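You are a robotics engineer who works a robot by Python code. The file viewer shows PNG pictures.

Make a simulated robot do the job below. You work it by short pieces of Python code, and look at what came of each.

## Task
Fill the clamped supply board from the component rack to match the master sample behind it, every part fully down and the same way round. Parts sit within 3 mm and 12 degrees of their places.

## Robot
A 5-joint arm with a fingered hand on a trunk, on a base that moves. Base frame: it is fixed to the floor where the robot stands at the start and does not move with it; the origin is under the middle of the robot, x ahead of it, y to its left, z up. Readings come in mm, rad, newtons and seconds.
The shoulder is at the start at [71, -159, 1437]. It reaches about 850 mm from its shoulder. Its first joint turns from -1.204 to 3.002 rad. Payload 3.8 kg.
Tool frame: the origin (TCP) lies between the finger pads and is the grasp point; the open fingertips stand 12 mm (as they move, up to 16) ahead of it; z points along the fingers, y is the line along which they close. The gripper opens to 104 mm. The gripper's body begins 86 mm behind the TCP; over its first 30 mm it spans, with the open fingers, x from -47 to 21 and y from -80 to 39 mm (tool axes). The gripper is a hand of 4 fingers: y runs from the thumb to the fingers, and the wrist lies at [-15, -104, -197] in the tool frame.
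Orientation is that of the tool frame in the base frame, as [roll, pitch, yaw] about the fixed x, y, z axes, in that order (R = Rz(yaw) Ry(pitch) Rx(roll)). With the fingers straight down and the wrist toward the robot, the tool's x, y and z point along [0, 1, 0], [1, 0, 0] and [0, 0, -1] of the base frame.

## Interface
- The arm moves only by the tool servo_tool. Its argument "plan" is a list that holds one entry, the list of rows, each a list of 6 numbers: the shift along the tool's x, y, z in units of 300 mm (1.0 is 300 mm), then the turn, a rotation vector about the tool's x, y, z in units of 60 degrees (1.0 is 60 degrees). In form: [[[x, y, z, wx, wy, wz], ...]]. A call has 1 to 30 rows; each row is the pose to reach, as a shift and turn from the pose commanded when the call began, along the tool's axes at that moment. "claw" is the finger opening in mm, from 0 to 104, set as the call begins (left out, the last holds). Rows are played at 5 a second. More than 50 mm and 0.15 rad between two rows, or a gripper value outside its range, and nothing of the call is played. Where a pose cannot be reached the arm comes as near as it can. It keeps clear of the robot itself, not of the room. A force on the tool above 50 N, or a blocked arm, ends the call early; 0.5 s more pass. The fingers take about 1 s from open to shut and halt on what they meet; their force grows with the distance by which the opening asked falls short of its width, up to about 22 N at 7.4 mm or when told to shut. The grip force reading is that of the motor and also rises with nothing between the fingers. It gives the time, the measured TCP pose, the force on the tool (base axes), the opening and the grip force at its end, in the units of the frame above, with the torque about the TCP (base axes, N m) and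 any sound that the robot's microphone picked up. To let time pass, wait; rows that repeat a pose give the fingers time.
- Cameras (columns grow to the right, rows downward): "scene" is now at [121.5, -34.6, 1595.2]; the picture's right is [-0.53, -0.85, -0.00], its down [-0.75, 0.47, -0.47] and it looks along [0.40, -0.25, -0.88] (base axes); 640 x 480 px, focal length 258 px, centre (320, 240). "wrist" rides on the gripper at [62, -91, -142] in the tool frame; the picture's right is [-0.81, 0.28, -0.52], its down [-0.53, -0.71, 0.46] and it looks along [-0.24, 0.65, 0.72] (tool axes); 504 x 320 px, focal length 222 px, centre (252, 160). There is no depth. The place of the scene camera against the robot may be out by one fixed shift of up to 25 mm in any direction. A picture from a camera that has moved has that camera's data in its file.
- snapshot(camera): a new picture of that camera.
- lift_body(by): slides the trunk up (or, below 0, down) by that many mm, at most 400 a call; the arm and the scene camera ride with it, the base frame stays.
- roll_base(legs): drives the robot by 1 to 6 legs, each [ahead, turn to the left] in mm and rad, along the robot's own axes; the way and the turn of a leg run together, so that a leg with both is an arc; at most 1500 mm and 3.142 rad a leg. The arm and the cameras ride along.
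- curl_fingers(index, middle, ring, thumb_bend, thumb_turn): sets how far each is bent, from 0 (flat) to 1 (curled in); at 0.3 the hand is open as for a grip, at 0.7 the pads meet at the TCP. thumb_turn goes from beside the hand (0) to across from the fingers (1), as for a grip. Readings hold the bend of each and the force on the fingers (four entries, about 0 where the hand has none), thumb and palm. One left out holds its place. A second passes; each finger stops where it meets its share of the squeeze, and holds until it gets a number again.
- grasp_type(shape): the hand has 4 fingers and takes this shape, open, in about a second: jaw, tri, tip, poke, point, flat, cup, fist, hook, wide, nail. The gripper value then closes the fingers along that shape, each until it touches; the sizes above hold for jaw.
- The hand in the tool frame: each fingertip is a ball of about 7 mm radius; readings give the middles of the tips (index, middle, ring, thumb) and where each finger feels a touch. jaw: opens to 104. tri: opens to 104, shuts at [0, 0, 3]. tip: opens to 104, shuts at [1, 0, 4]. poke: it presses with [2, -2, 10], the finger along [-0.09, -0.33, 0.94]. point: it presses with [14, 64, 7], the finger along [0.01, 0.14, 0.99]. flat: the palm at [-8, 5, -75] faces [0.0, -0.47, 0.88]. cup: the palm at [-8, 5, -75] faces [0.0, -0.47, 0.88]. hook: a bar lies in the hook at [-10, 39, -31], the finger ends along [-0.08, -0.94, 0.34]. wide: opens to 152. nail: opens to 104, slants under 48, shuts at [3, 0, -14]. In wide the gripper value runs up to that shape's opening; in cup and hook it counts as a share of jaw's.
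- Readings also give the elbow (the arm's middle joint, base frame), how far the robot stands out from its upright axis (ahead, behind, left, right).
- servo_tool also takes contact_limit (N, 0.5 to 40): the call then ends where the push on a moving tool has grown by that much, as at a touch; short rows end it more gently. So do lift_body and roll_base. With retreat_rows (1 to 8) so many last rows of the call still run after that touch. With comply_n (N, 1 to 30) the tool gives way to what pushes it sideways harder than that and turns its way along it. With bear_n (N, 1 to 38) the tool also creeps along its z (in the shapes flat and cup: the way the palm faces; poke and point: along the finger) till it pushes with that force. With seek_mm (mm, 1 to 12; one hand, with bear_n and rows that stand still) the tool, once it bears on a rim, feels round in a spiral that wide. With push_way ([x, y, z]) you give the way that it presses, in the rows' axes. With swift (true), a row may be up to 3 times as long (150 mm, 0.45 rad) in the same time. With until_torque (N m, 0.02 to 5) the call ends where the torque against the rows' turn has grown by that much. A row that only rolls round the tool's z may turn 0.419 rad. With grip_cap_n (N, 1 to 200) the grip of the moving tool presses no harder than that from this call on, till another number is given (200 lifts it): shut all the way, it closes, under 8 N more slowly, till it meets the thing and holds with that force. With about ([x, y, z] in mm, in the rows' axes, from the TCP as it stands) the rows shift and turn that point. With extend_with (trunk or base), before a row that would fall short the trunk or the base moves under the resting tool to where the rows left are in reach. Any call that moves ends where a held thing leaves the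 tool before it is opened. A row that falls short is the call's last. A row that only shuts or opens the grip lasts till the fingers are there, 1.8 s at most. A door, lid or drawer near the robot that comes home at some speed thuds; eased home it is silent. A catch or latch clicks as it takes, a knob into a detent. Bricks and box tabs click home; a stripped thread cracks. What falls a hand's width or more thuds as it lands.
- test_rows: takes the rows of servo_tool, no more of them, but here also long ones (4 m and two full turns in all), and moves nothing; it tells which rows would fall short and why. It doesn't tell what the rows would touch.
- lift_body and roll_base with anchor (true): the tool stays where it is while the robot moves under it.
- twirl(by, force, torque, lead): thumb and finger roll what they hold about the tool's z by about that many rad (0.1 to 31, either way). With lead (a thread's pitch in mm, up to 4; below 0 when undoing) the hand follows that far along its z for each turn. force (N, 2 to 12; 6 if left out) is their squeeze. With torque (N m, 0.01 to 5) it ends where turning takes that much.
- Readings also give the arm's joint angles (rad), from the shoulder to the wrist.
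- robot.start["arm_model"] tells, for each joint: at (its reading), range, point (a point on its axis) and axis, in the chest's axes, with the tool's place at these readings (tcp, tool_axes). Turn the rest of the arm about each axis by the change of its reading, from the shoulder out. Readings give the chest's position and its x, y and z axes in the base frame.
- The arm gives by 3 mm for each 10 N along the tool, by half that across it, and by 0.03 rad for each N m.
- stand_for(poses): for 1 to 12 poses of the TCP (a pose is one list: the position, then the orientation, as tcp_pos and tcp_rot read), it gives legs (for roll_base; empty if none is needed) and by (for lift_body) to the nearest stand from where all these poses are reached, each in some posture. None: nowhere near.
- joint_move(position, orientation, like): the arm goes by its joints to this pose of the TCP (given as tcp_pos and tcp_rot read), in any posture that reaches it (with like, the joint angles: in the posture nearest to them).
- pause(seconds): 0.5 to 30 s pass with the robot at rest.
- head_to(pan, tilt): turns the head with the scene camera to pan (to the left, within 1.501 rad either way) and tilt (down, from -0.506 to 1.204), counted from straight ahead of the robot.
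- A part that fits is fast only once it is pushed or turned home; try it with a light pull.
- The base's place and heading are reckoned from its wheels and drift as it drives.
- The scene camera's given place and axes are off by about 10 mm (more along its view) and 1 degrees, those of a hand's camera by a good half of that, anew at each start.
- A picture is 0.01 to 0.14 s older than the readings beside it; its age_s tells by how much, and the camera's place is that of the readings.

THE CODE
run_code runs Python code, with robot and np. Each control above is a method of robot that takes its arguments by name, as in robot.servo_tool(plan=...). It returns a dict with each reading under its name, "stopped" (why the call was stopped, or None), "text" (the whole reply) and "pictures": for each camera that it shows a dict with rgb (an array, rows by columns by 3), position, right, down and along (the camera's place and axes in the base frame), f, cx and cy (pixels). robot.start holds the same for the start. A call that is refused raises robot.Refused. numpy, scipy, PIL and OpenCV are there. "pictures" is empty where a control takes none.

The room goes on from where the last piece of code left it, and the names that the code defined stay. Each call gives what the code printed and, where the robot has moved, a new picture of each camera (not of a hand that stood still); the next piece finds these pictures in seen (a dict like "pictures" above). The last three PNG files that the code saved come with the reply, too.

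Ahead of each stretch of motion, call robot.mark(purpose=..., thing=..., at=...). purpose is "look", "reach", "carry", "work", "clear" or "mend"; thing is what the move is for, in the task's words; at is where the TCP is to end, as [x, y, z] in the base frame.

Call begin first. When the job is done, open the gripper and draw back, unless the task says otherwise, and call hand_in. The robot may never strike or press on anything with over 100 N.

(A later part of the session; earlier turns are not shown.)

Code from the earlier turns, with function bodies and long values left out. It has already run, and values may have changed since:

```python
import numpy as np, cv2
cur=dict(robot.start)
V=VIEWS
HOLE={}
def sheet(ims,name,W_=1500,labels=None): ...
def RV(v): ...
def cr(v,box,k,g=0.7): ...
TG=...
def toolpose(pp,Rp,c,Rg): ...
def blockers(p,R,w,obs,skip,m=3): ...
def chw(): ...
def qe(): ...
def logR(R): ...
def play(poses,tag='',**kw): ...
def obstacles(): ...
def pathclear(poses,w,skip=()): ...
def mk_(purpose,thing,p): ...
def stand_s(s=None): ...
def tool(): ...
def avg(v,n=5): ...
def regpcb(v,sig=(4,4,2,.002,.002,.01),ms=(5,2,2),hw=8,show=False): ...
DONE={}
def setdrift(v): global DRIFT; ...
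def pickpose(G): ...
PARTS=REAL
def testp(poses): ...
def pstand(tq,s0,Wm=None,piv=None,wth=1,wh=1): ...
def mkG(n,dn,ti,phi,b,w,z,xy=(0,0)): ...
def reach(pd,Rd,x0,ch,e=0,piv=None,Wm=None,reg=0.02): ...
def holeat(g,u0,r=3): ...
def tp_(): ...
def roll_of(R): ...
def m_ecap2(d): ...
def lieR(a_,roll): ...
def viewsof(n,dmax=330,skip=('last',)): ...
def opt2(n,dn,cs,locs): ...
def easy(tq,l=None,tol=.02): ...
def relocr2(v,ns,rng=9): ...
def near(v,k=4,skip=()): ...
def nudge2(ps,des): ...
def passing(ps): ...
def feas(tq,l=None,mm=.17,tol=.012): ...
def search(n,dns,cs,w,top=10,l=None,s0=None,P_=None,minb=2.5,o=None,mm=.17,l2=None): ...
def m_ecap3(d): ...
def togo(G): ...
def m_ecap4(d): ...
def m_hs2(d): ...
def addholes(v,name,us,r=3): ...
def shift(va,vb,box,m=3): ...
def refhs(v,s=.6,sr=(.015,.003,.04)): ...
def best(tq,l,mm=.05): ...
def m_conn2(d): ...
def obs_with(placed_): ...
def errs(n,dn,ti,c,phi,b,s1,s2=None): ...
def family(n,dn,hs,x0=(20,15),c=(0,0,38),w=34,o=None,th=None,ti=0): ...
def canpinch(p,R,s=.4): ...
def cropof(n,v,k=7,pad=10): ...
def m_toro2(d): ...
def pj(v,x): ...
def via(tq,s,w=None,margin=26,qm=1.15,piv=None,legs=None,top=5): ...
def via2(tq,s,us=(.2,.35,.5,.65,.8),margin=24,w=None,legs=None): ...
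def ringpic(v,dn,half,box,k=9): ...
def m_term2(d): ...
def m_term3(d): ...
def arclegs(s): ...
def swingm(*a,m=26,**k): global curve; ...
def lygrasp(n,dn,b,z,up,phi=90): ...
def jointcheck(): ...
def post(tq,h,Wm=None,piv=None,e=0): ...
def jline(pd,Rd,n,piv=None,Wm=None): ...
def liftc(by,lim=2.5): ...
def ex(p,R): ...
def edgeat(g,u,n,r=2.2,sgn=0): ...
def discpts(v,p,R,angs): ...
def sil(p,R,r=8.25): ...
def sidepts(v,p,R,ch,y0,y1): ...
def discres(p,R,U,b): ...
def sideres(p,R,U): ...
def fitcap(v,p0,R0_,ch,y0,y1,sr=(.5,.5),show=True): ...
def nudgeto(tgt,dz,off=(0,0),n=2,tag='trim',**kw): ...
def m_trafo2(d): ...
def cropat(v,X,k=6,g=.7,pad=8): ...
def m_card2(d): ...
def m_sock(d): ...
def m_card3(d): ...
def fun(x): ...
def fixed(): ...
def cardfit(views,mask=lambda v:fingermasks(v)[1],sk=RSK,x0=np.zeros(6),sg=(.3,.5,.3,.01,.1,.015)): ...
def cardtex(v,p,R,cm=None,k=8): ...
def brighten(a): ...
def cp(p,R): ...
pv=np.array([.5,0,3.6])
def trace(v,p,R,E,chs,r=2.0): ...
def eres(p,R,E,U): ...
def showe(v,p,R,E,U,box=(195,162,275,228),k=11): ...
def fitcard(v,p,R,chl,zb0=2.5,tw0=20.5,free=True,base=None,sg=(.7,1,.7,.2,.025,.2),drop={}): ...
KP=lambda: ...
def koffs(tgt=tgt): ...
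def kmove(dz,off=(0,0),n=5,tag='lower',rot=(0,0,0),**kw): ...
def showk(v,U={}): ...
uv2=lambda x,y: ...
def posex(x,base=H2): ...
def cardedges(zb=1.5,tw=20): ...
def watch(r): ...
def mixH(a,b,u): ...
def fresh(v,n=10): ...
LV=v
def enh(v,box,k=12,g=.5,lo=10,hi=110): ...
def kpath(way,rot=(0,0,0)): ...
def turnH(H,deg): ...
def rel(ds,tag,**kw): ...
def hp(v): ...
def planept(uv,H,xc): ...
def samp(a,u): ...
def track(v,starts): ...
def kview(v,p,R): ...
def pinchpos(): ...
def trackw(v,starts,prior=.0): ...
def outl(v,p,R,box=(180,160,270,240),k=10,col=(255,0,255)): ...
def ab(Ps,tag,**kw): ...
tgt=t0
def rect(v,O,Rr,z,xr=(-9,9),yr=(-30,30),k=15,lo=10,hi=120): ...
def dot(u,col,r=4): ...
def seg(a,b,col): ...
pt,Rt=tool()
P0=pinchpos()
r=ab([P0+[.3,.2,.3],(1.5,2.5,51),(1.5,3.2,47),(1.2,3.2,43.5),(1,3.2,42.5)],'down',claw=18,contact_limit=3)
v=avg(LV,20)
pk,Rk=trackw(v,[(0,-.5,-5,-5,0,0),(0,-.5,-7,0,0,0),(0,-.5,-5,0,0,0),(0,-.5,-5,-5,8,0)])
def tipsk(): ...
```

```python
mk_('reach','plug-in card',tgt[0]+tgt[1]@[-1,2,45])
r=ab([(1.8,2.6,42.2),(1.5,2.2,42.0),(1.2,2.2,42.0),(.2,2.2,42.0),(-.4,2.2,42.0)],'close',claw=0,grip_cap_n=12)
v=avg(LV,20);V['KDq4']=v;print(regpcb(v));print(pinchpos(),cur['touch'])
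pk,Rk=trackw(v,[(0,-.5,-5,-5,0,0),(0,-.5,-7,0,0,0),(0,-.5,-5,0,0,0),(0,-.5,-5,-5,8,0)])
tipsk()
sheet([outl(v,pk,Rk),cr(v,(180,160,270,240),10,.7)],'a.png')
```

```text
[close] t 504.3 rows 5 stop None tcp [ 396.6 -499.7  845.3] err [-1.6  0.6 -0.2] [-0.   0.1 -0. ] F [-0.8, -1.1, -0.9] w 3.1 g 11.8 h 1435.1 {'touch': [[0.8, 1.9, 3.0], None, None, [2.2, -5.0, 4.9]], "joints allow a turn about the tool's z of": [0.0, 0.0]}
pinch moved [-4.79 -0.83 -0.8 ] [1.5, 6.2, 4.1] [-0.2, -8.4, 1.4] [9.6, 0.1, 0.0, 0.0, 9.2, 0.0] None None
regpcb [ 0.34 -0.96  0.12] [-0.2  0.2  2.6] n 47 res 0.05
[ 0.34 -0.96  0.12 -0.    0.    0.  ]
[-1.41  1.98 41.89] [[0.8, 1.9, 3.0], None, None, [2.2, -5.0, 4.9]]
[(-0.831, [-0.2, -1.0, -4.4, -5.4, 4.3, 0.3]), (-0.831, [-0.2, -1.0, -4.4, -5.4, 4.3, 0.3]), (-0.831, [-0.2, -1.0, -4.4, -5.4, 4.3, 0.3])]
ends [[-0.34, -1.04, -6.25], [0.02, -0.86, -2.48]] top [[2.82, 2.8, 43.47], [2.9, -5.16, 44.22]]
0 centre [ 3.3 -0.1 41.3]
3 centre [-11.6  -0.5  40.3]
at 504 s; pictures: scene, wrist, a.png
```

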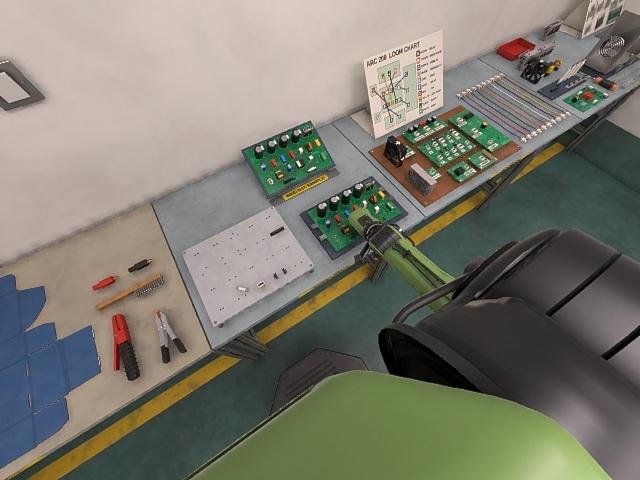

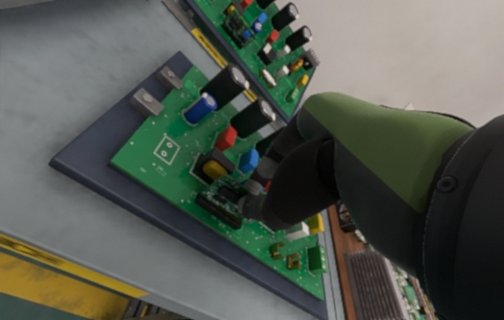

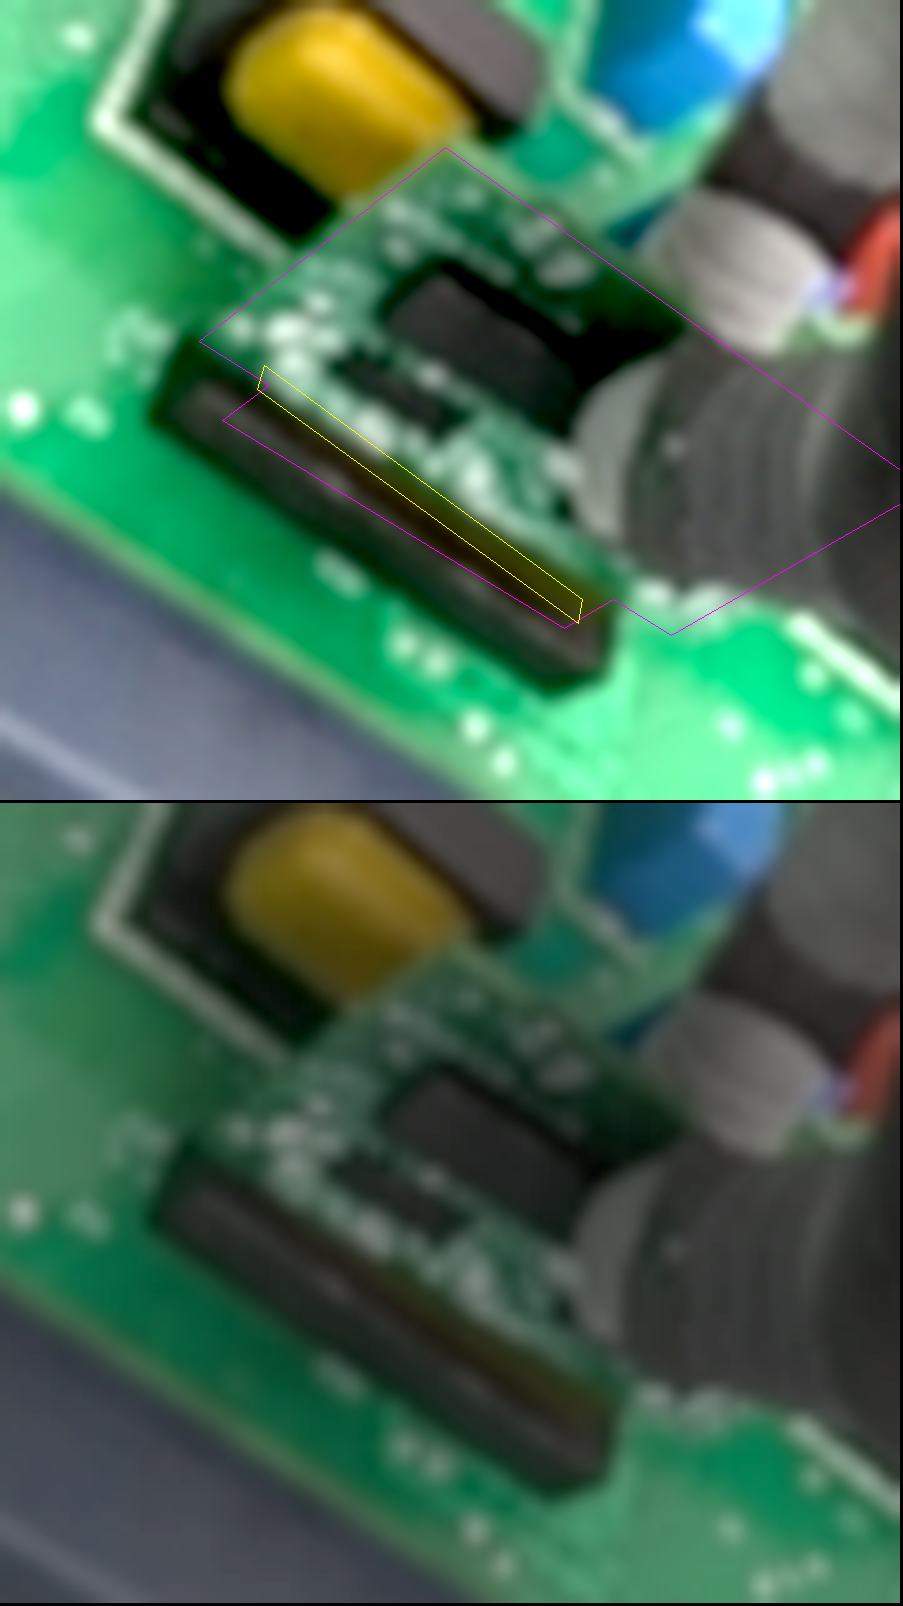

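```python
def abr(way,tag,Wm=np.diag([1.5,1.5,.03]),**kw):
    x,e=qe();ch=chw();pt,Rt=tool();out=[]
    for P,rot in way:
        Rd=RV(tgt[1]@np.radians(rot))@Rt;x,p,R=reach(tgt[0]+tgt[1]@np.array(P,float)-Rd@pv,Rd,x,ch,e,pv,Wm);out.append((p,R))
    print('turn',np.degrees(tgt[1].T@logR(out[-1][1]@Rt.T)).round(1),testp(out),pathclear(out,3,('socket','KD')))
    if kw.pop('dry',0):return
    r=play(out,tag,**kw);print(pinchpos().round(2),cur['fingertips'][0],cur['fingertips'][3],cur['finger forces'],r.get('heard'));return r
A=pinchpos();B=np.array([-2.7,-.8,42.4])
way=[(A+(B-A)*u+[0,0,.3*np.sin(np.pi*u)],np.array([5.2,-1.5,0])*u) for u in(.2,.5,.8,1)]
abr(way,'level',dry=1)
mk_('work','plug-in card',tgt[0]+tgt[1]@(B+[0,0,3]))
r=abr(way,'level')
v=avg(LV,20);V['KDq5']=v;print(regpcb(v));print(pinchpos(),cur['touch'])
pk,Rk=trackw(v,[(0,-.5,-5,-5,0,0),(0,-.5,-7,0,0,0),(0,-.5,-4,0,2,0)])
tipsk()
sheet([outl(v,pk,Rk),cr(v,(180,160,270,240),10,.7)],'a.png')
```

```text
turn [ 5.1 -1.7 -4.9] None {'TR': (23.0, 0), 'E2': (25.4, 3), 'pcb': (33.1, 0)}
turn [ 5.1 -1.7 -4.9] None {'TR': (23.0, 0), 'E2': (25.4, 3), 'pcb': (33.1, 0)}
[level] t 505.6 rows 4 stop None tcp [ 395.1 -503.3  845.9] err [-0.5  0.  -0.1] [ 0.3 -0.4 -0.2] F [-0.9, 2.0, -0.2] w 3.1 g 11.9 h 1435.1 {'touch': [[0.7, 2.1, 2.9], None, None, [2.3, -5.3, 4.5]], "joints allow a turn about the tool's z of": [0.0, 0.0]}
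[-3.15 -0.8  42.35] [1.5, 6.2, 4.1] [-0.2, -8.4, 1.4] [9.9, 0.0, 0.0, 0.0, 10.1, 0.0] None
regpcb [0.53 0.33 0.24] [-0.1  0.2  2.7] n 50 res 0.04
[ 0.53  0.33  0.24 -0.    0.    0.  ]
[-2.4  -0.14 42.59] [[0.7, 2.1, 2.9], None, None, [2.3, -5.3, 4.5]]
[(-0.824, [-0.1, -0.8, -4.1, -1.9, 2.6, 0.2]), (-0.824, [-0.1, -0.8, -4.1, -1.9, 2.6, 0.2]), (-0.824, [-0.1, -0.8, -4.1, -1.9, 2.6, 0.2])]
ends [[-0.21, -0.78, -4.78], [-0.01, -0.76, -3.46]] top [[1.66, 0.55, 43.94], [1.7, -7.44, 44.21]]
0 centre [ 3.5 -0.8 41.8]
3 centre [-11.4   0.1  40.7]
at 506 s; pictures: scene, wrist, a.png
```

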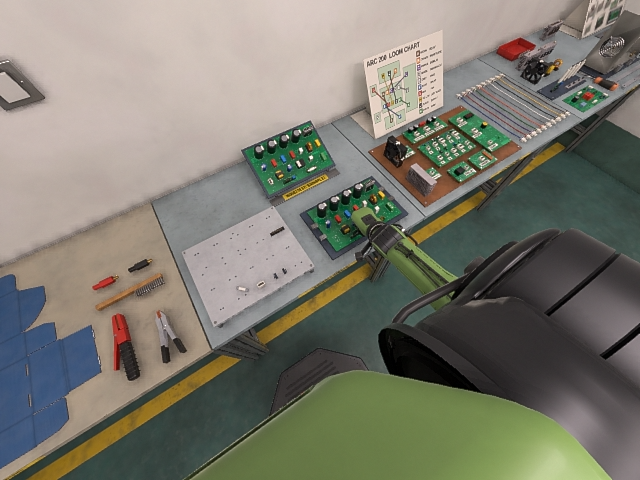

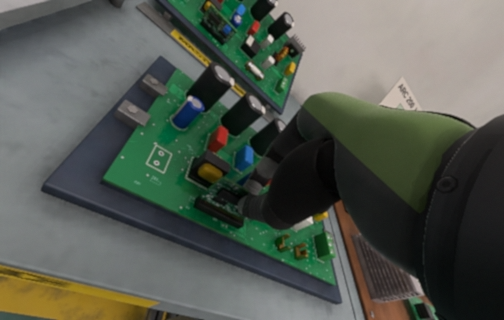

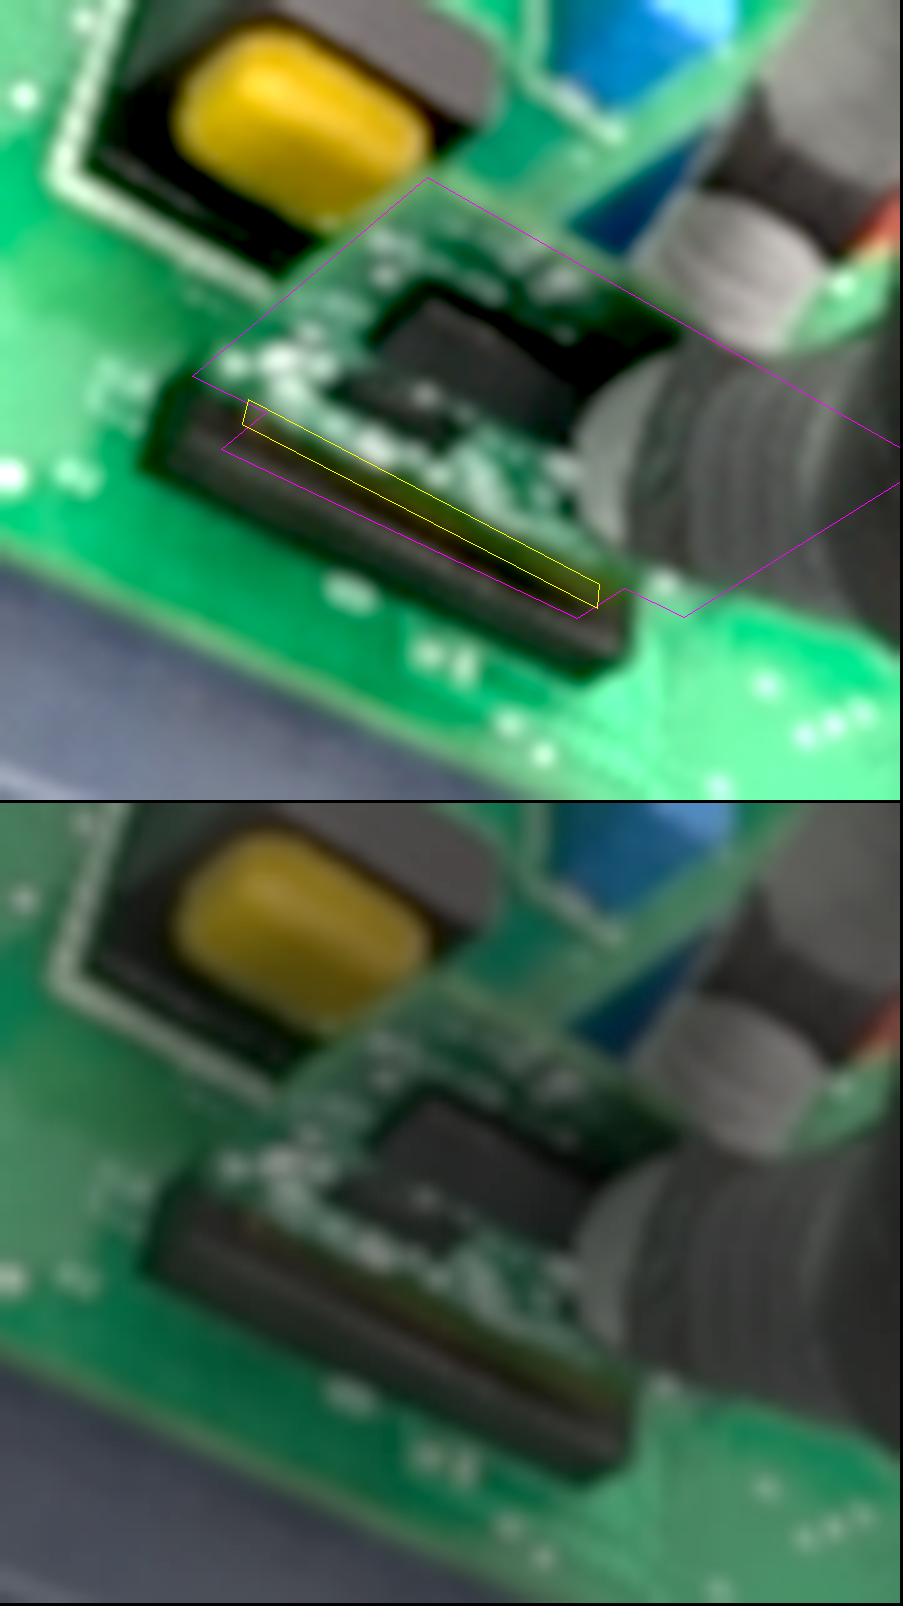

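```python
mk_('work','plug-in card',tool()[0]+[0,0,-3])
ds=[(0,.7,-.01),(0,.9,-.6)]+[(-.22*z,.9-.14*z,-z) for z in(2.5,5,7.5,10,12.5,15,17,19)]
r=rel(ds,'press',contact_limit=25,grip_cap_n=22)
v=avg(LV,20);V['KDq6']=v;print(regpcb(v));print(pinchpos(),cur['touch'])
pk,Rk=trackw(v,[(0,-.5,-5,-3,0,0),(0,-.5,-7,0,0,0),(0,-.5,-4,0,2,0)])
tipsk()
sheet([outl(v,pk,Rk),cr(v,(180,160,270,240),10,.7)],'a.png')
```

```text
[press] t 508.2 rows 10 stop stopped in row 10: the force on the tool changed by as much as was asked; the commanded pose now lies on the row's line, as far along as the tool got tcp [ 394.1 -504.   842.1] err [ 2.5  0.1 15. ] [-0.2  0.1 -0.3] F [-0.6, -0.3, 4.2] w 1.1 g 21.6 h 1434.2 {'touch': [[0.3, 1.4, 2.8], None, None, [-2.7, -4.2, 4.6]], "joints allow a turn about the tool's z of": [0.0, 0.0], 'heard': 'snap', 'stopped in row 10': "the force on the tool changed by as much as was asked; the commanded pose now lies on the row's line, as far along as the tool got"}
pinch moved [-1.73 -1.43 -4.  ] [2.2, 5.1, 4.3] [-1.2, -5.3, 0.9] [19.1, 0.0, 0.0, 0.0, 31.1, 0.1] stopped in row 10: the force on the tool changed by as much as was asked; the commanded pose now lies on the row's line, as far along as the tool got snap
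regpcb [ 0.52  0.03 -0.32] [-0.1  0.2  1.4] n 49 res 0.05
[ 0.52  0.03 -0.32 -0.    0.    0.  ]
[-3.49 -1.35 38.25] [[0.3, 1.4, 2.8], None, None, [-2.7, -4.2, 4.6]]
[(-0.809, [0.0, -0.3, -8.4, 1.4, -0.8, 0.2]), (-0.809, [0.0, -0.4, -8.4, 1.4, -0.8, 0.2]), (-0.809, [0.0, -0.3, -8.4, 1.3, -0.9, 0.2])]
ends [[-0.06, -0.34, -7.95], [0.12, -0.33, -8.91]] top [[-0.55, -1.29, 39.68], [-0.51, -9.29, 39.49]]
0 centre [ 3.7  0.6 40.9]
3 centre [-7.6 -0.6 42.6]
at 508 s; pictures: scene, wrist, a.png
```

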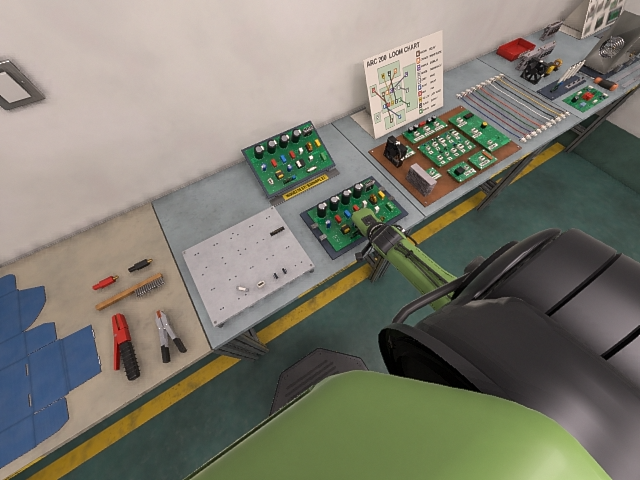

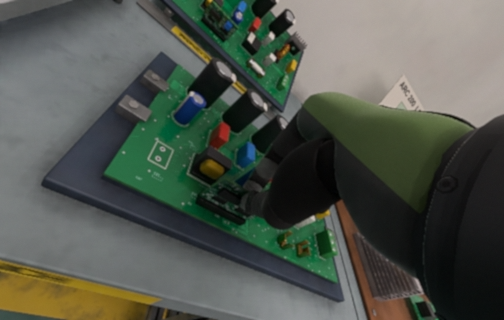

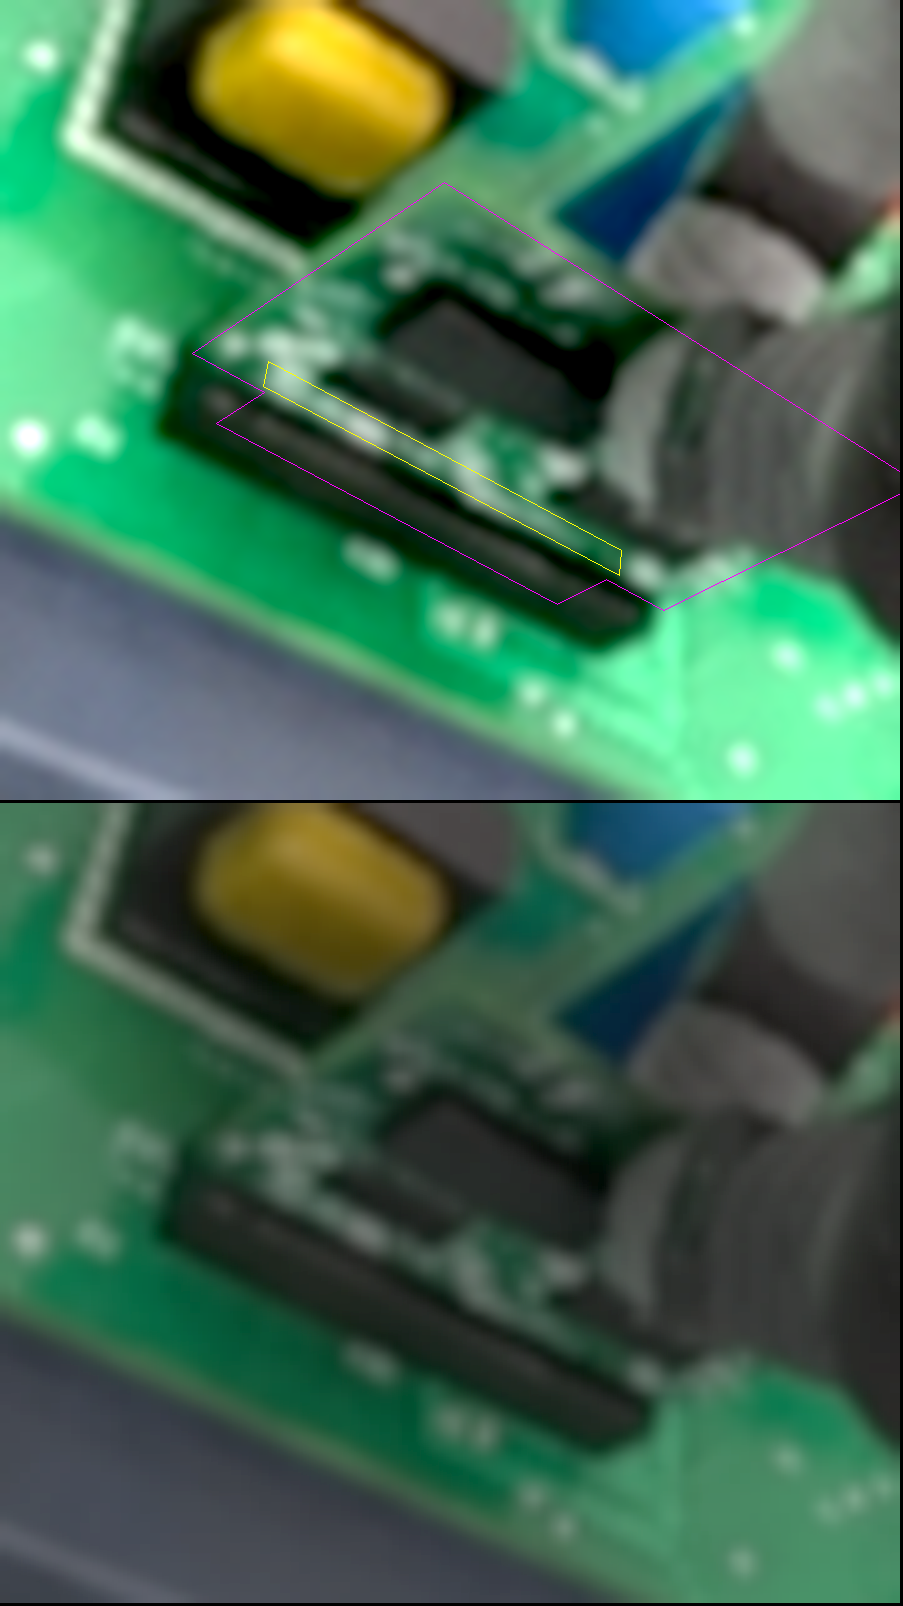

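```python
PARTS['KD'].update(p=TG['KD'][0][0].copy(),R=TG['KD'][0][1].copy());DONE['KD']='KD';HELD=None;cur.pop('heard',None)
mk_('clear','plug-in card',tool()[0]+[0,0,26])
r=rel([(.3,0,2.5),(.6,.3,4),(1,.5,12),(1,.5,28)],'release',claw=24,grip_cap_n=200)
v=avg(LV,20);V['KDc']=v;print(regpcb(v));print(pinchpos())
pk,Rk=trackw(v,[(0,-.5,-8,0,0,0),(0,-.5,-7,0,0,0),(0,-.5,-5,0,2,0)])
sheet([outl(v,pk,Rk,box=(170,165,260,245)),cr(v,(170,165,260,245),10,.7)],'a.png')
print(PARTS['CN'],PARTS['FU'],TG['CN'],TG['FU'])
```

```text
[release] t 509.4 rows 4 stop None tcp [ 394.9 -503.7  865.7] err [-0.9 -0.3 -4.1] [0.  0.  0.1] F [-0.9, 0.0, -0.7] w 23.8 g 0.1 h 1435.3 {"joints allow a turn about the tool's z of": [0.0, 0.0]}
pinch moved [ 0.11  0.15 23.89] [-0.3, 18.7, 4.3] [0.6, -18.4, 2.8] [0.0, 0.0, 0.0, 0.0, 0.0, 0.0] None None
regpcb [0.46 0.58 0.16] [-0.2 -0.1  1.6] n 49 res 0.06
[ 0.46  0.58  0.16 -0.   -0.    0.  ]
[-2.8  -0.43 62.33]
[(-0.797, [0.0, -0.3, -8.2, 0.7, 0.8, 0.2]), (-0.797, [0.0, -0.3, -8.2, 0.7, 0.8, 0.2]), (-0.797, [0.0, -0.3, -8.2, 0.7, 0.8, 0.2])]
ends [[-0.01, -0.35, -7.98], [0.1, -0.34, -8.46]] top [[0.6, -0.81, 39.9], [0.62, -8.81, 39.8]]
{'mk': <function m_conn2 at 0x7efe425240e0>, 'd': array([21.93, 11.95, 13.78, 17.65,  6.59,  7.2 ,  2.52,  4.01, 12.97]), 'p': array([ 435.38, -144.66,  826.1 ]), 'R': array([[ 0.09, -1.  ,  0.  ],
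       [ 1.  ,  0.09,  0.  ],
       [ 0.  ,  0.  ,  1.  ]])} {'mk': <function m_fuse at 0x7efe424a9620>, 'd': array([ 5.03, 37.35, 20.93]), 'p': array([460.22, -93.02, 831.12]), 'R': array([[ 0.62,  0.78, -0.  ],
       [-0.78,  0.62, -0.  ],
       [ 0.  ,  0.  ,  1.  ]])} [(array([ 429.78, -437.56,  800.01]), array([[ 1.  ,  0.09,  0.  ],
       [-0.09,  1.  ,  0.  ],
       [ 0.  ,  0.  ,  1.  ]]))] [(array([ 389.65, -602.85,  809.01]), array([[ 1.  ,  0.09,  0.  ],
       [-0.09,  1.  ,  0.  ],
       [ 0.  ,  0.  ,  1.  ]])), (array([ 389.65, -602.85,  809.01]), array([[-1.  , -0.09,  0.  ],
       [ 0.09, -1.  ,  0.  ],
       [ 0.  ,  0.  ,  1.  ]]))]
at 509 s; pictures: scene, wrist, a.png
```

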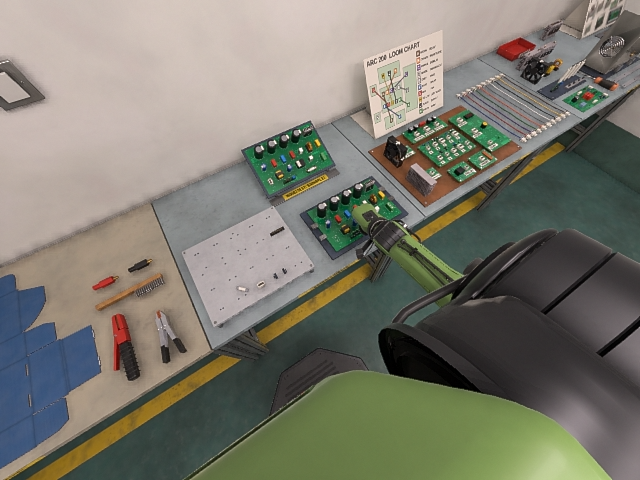

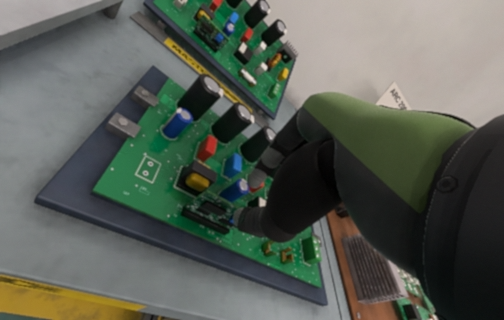

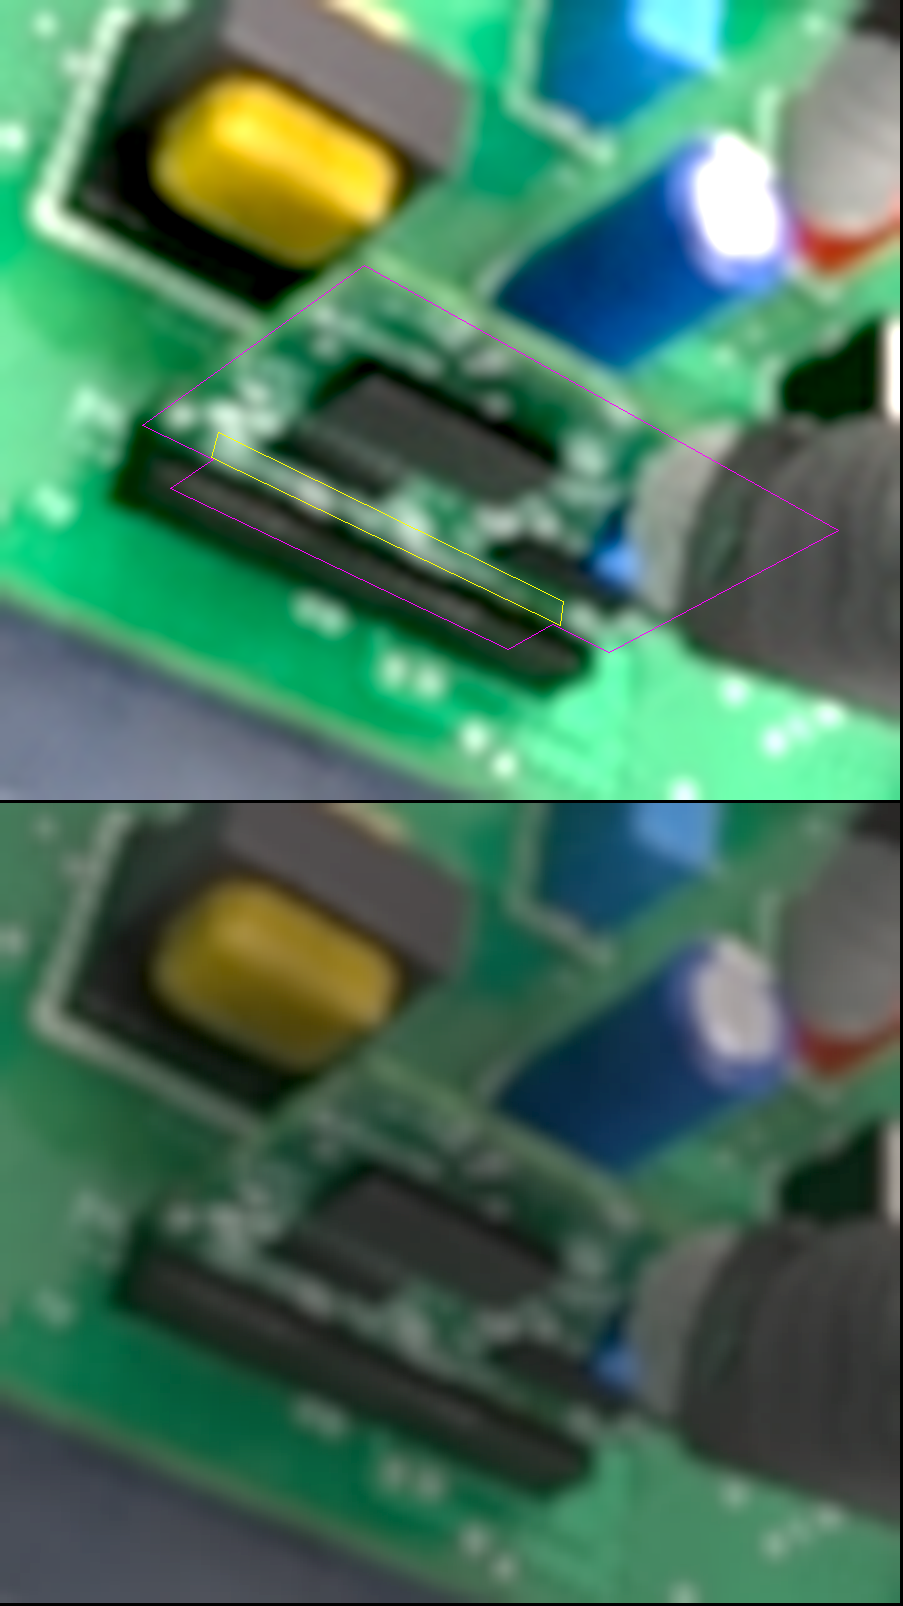

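```python
import linecache
ks=sorted([k for k in linecache.cache if k.startswith('code')],key=lambda s:int(s[4:]) if s[4:].isdigit() else 0);print(ks[0],ks[-1],len(ks))
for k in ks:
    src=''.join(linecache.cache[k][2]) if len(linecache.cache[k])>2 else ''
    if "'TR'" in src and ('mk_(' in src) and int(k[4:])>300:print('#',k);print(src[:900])
```

```text
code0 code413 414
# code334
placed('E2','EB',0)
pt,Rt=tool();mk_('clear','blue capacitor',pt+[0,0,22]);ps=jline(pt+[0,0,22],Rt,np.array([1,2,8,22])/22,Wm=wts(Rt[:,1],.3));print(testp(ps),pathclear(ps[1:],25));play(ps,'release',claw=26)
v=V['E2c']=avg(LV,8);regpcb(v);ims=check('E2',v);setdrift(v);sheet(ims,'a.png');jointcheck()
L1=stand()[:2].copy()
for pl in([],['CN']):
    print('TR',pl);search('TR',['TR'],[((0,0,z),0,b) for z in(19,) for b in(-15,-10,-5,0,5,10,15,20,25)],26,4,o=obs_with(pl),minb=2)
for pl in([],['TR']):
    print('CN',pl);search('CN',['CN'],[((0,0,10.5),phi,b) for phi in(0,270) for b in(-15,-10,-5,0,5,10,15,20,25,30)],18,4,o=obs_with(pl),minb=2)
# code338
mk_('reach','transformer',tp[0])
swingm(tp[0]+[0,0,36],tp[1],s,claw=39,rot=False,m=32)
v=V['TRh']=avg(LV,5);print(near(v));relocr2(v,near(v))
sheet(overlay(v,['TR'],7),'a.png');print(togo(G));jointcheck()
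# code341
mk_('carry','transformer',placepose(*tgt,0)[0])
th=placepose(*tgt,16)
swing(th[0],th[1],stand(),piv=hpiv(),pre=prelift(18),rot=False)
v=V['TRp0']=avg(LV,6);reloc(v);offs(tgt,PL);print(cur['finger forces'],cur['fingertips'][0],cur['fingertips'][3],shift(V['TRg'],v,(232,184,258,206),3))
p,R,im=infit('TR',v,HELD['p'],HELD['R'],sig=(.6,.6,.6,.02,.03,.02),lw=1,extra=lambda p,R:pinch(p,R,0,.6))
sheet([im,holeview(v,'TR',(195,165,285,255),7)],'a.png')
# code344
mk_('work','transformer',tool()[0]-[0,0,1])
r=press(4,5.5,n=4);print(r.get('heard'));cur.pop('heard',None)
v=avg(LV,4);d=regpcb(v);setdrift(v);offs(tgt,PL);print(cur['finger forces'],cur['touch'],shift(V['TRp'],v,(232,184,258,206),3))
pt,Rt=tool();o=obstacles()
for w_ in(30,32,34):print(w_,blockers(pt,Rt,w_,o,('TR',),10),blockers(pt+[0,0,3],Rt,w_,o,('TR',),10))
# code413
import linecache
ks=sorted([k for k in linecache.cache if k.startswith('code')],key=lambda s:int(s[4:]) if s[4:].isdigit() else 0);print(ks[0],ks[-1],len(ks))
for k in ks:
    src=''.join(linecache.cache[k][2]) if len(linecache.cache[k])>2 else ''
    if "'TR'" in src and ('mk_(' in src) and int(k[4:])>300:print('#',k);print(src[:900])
at 509 s; pictures: none, as the robot has not moved
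```

```python
import re
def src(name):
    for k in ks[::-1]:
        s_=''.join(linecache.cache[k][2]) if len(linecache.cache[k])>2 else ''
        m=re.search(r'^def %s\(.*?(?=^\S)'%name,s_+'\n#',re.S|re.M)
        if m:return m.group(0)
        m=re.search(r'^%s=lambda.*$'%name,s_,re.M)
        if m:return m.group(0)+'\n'
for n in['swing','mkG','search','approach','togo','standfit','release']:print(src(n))
```

```text
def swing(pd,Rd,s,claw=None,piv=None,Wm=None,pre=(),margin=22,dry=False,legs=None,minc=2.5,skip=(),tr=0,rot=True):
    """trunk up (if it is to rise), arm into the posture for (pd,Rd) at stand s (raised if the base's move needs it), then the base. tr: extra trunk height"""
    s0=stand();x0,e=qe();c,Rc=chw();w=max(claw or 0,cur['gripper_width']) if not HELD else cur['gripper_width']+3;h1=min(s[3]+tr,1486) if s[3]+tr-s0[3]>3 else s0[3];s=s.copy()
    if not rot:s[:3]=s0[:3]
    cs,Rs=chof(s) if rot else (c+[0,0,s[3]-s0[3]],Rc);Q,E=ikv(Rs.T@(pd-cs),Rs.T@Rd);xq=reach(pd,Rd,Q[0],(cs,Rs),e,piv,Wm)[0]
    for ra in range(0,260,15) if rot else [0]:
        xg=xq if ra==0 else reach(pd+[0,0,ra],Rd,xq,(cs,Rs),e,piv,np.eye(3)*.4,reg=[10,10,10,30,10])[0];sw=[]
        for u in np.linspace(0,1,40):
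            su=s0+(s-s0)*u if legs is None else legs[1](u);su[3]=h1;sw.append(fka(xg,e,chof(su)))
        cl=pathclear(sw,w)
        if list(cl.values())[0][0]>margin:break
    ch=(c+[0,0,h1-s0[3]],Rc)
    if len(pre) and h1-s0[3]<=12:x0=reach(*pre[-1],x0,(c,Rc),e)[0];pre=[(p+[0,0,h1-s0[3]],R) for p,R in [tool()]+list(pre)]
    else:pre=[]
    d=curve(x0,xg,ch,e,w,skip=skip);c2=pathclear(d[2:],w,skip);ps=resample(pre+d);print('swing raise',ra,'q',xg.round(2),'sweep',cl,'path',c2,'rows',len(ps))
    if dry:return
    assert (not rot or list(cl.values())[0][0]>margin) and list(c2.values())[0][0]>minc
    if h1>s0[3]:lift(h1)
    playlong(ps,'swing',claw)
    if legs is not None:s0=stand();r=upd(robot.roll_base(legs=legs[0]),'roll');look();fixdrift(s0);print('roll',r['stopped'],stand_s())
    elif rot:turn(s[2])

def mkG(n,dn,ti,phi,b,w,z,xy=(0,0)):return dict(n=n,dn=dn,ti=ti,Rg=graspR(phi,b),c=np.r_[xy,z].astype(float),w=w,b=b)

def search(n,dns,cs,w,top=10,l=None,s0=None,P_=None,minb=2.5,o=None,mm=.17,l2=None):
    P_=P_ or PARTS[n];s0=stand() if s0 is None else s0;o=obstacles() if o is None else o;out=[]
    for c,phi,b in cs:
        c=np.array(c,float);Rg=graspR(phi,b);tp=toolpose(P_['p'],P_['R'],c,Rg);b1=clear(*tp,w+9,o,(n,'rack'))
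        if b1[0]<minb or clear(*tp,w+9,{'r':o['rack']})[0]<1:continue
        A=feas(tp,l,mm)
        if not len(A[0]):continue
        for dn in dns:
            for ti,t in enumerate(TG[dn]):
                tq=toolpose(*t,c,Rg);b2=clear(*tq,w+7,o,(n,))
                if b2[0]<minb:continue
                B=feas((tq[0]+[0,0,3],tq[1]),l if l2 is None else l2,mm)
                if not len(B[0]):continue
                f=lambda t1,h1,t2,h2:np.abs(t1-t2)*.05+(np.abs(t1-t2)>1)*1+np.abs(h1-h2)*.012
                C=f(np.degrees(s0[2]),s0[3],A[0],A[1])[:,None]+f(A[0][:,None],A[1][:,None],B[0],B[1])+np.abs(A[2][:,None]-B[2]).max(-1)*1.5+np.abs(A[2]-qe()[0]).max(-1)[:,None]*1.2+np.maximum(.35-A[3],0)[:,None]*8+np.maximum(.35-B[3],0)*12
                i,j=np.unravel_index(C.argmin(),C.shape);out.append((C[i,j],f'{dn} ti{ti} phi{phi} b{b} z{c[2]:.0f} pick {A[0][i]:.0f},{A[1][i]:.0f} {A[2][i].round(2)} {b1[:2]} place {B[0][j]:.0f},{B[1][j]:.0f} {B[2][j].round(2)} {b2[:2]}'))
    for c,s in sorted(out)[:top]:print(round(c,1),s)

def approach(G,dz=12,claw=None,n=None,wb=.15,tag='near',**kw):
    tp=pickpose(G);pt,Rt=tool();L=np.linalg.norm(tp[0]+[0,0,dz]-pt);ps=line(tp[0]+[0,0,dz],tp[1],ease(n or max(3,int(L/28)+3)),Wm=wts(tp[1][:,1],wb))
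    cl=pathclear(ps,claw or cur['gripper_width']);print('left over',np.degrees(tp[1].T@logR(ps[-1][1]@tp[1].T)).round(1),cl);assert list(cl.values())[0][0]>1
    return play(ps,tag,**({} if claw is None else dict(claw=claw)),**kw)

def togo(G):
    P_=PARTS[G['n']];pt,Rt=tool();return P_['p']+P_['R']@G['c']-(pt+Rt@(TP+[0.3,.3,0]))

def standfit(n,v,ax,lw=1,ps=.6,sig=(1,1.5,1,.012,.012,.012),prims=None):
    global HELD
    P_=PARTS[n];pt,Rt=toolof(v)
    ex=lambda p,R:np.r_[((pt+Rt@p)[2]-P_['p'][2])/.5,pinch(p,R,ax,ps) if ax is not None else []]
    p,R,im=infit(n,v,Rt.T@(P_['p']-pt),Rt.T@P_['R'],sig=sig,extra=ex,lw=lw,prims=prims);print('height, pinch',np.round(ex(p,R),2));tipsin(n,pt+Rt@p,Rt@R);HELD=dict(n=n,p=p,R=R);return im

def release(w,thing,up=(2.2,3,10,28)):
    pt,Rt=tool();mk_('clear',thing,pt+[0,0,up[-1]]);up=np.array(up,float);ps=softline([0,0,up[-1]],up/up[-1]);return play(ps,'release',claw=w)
at 509 s; pictures: none, as the robot has not moved
```

```python
setdrift(V['KDc']);print(stand_s(),PARTS['KD']['d'],PARTS['KD']['mk'])
search('CN',['CN'],[((0,0,10.5),phi,b) for phi in(-8,0,8) for b in(-10,-5,0,5,10,15,20,25)],22,8,minb=2)
print()
search('CN',['CN'],[((0,0,10.5),phi,b) for phi in(90,180,270) for b in(-20,-10,0,10,20,30)],22,5,minb=2)
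print()
search('FU',['FU'],[((0,0,4.5),phi,b) for phi in(0,180) for b in(-15,-10,-5,0,5,10,15,20)],10,8,minb=1)
sheet([cropof('CN',V[k],8) for k in('TBd','TBh','WAm')],'a.png');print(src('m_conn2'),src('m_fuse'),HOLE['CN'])
```

```text
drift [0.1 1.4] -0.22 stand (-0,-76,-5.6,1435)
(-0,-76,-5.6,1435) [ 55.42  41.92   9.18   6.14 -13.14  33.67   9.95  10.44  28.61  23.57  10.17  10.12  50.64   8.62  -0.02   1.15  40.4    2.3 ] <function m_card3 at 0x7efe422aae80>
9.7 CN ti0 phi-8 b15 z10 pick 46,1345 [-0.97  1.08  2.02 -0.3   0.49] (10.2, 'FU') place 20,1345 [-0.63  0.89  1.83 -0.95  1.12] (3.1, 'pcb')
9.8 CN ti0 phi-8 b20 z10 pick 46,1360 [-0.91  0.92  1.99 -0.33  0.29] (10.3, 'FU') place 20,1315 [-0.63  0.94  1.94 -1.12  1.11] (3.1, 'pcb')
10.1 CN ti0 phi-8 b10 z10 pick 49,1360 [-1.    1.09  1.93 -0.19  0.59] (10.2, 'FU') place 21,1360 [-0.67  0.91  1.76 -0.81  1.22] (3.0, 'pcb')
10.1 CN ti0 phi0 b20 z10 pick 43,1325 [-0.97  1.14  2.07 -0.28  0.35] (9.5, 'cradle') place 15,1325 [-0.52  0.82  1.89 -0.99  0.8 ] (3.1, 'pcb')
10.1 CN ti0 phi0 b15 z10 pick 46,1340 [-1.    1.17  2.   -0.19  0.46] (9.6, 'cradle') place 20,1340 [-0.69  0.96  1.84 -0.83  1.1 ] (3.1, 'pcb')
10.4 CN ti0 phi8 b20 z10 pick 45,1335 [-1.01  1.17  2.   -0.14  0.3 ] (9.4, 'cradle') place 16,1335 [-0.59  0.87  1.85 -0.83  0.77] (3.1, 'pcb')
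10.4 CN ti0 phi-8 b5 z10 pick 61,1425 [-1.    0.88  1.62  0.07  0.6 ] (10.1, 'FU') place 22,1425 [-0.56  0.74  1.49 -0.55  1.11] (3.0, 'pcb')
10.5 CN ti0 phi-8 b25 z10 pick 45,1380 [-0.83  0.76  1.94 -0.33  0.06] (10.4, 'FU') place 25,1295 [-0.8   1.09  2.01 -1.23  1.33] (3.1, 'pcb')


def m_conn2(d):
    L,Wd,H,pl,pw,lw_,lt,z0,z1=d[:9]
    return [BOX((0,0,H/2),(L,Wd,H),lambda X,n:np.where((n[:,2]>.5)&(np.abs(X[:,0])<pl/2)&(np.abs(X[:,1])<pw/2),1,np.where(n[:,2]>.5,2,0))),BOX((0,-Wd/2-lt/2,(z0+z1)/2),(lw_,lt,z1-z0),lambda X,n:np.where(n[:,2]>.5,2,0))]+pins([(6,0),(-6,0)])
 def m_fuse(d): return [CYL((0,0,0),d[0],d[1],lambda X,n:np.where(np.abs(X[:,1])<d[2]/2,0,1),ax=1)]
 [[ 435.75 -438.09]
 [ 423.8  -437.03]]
at 509 s; pictures: a.png
```

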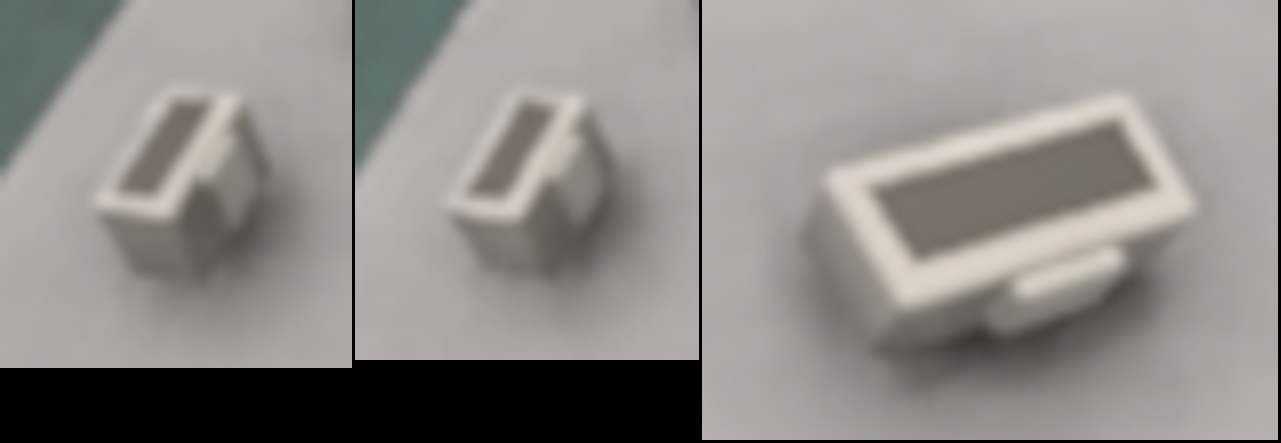

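```python
o=obstacles()
for phi,b in((0,10),(-4,8),(-8,5),(-8,8),(-4,5),(0,5),(-8,0)):
    G=mkG('CN','CN',0,phi,b,22,10.5);tp=pickpose(G);tq=toolpose(*TG['CN'][0],G['c'],G['Rg'])
    print('phi,b',phi,b,blockers(*tq,29,o,('CN',),10),blockers(*tp,33,o,('CN',),10))
    for h in(1435,1410):
        pstand(tp,(58,h),wh=100);pstand((tq[0]+[0,0,3],tq[1]),(21,h),wh=100)
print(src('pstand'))
```

```text
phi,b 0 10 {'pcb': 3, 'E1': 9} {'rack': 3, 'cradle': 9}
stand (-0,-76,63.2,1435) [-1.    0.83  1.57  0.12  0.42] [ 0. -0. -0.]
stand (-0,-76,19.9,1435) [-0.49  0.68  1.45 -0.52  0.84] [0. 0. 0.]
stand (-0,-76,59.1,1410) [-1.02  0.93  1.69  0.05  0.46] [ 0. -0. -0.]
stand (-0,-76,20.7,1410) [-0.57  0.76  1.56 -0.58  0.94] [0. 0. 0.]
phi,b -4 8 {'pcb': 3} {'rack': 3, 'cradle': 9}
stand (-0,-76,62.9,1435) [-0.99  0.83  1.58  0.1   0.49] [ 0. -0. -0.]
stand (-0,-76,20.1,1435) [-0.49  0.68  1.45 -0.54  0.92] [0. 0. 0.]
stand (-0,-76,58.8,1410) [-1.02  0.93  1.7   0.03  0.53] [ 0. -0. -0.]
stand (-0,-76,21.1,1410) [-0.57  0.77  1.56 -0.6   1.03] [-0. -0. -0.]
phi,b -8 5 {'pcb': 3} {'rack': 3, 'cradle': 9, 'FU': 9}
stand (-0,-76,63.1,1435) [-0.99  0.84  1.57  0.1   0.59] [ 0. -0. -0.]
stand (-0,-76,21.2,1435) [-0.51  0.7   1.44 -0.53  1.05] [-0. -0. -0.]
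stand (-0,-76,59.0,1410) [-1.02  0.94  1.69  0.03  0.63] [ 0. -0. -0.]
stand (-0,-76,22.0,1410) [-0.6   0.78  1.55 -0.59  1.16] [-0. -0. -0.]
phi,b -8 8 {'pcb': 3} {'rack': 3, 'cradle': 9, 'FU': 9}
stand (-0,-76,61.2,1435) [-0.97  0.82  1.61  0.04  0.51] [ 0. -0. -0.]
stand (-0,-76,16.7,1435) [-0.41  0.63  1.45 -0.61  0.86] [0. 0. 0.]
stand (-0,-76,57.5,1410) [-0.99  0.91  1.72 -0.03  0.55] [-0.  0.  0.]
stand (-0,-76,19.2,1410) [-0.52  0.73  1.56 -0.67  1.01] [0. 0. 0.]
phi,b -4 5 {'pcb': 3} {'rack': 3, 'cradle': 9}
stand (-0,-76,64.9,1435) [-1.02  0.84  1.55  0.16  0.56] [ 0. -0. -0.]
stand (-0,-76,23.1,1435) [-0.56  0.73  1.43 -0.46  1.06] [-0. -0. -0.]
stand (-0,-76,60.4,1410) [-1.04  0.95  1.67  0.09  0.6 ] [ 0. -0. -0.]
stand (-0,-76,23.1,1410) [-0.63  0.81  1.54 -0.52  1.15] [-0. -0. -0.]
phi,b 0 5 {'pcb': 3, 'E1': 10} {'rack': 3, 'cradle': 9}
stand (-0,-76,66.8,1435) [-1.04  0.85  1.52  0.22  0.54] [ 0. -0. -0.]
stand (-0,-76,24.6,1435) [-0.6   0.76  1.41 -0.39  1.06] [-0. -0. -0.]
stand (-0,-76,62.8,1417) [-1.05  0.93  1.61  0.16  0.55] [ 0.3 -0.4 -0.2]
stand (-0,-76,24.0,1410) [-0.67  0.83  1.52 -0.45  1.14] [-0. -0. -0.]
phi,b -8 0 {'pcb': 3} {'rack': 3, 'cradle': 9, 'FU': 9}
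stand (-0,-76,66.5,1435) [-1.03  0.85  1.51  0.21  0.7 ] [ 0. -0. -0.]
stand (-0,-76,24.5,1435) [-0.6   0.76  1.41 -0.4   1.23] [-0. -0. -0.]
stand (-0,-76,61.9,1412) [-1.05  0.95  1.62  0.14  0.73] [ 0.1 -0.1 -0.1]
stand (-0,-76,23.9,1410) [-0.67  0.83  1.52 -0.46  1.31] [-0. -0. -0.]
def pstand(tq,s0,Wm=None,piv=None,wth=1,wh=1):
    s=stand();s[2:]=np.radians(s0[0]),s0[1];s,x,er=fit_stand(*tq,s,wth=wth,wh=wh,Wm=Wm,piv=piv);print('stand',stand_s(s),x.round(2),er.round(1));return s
at 509 s; pictures: none, as the robot has not moved
```

```python
G=mkG('CN','CN',0,0,10,22,10.5);tp=pickpose(G);s=pstand(tp,(63,1435),wh=100)
swingm(tp[0]+[0,0,38],tp[1],s,claw=34,dry=True,m=26)
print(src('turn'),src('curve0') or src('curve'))
```

```text
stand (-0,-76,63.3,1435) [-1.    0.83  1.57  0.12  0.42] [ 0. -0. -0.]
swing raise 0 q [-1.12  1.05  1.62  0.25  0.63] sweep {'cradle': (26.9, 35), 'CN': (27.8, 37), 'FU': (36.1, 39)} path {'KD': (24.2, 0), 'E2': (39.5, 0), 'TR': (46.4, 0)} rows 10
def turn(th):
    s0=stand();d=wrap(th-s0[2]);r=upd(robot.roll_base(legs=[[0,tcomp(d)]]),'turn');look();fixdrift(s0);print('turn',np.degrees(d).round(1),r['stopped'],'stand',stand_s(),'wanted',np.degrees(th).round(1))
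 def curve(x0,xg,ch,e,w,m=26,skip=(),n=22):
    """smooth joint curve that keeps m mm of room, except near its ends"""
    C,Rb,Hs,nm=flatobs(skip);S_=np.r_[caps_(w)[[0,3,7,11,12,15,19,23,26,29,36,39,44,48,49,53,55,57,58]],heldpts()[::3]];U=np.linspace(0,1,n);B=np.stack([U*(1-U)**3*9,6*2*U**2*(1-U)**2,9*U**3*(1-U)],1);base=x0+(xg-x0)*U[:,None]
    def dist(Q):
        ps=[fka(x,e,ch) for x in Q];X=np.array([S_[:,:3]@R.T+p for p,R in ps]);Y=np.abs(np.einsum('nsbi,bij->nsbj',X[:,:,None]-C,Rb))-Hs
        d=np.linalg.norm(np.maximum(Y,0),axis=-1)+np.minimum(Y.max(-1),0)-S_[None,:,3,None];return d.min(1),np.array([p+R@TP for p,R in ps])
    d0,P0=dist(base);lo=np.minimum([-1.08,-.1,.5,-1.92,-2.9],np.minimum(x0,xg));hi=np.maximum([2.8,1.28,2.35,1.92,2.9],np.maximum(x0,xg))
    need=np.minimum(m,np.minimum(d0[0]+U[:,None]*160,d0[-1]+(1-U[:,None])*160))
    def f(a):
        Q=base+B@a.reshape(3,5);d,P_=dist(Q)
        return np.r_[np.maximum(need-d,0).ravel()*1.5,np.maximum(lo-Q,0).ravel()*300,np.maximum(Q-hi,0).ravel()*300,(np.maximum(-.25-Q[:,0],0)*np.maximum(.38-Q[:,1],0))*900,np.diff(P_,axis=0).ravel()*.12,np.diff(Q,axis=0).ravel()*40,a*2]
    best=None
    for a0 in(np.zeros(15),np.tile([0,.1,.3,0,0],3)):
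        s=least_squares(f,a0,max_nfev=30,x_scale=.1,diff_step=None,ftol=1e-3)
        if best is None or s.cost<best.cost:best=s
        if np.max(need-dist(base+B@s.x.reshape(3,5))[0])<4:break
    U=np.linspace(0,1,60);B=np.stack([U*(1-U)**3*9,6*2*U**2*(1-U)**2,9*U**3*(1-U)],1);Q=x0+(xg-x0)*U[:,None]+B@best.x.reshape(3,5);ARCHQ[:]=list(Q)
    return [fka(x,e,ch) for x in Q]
at 509 s; pictures: none, as the robot has not moved
```

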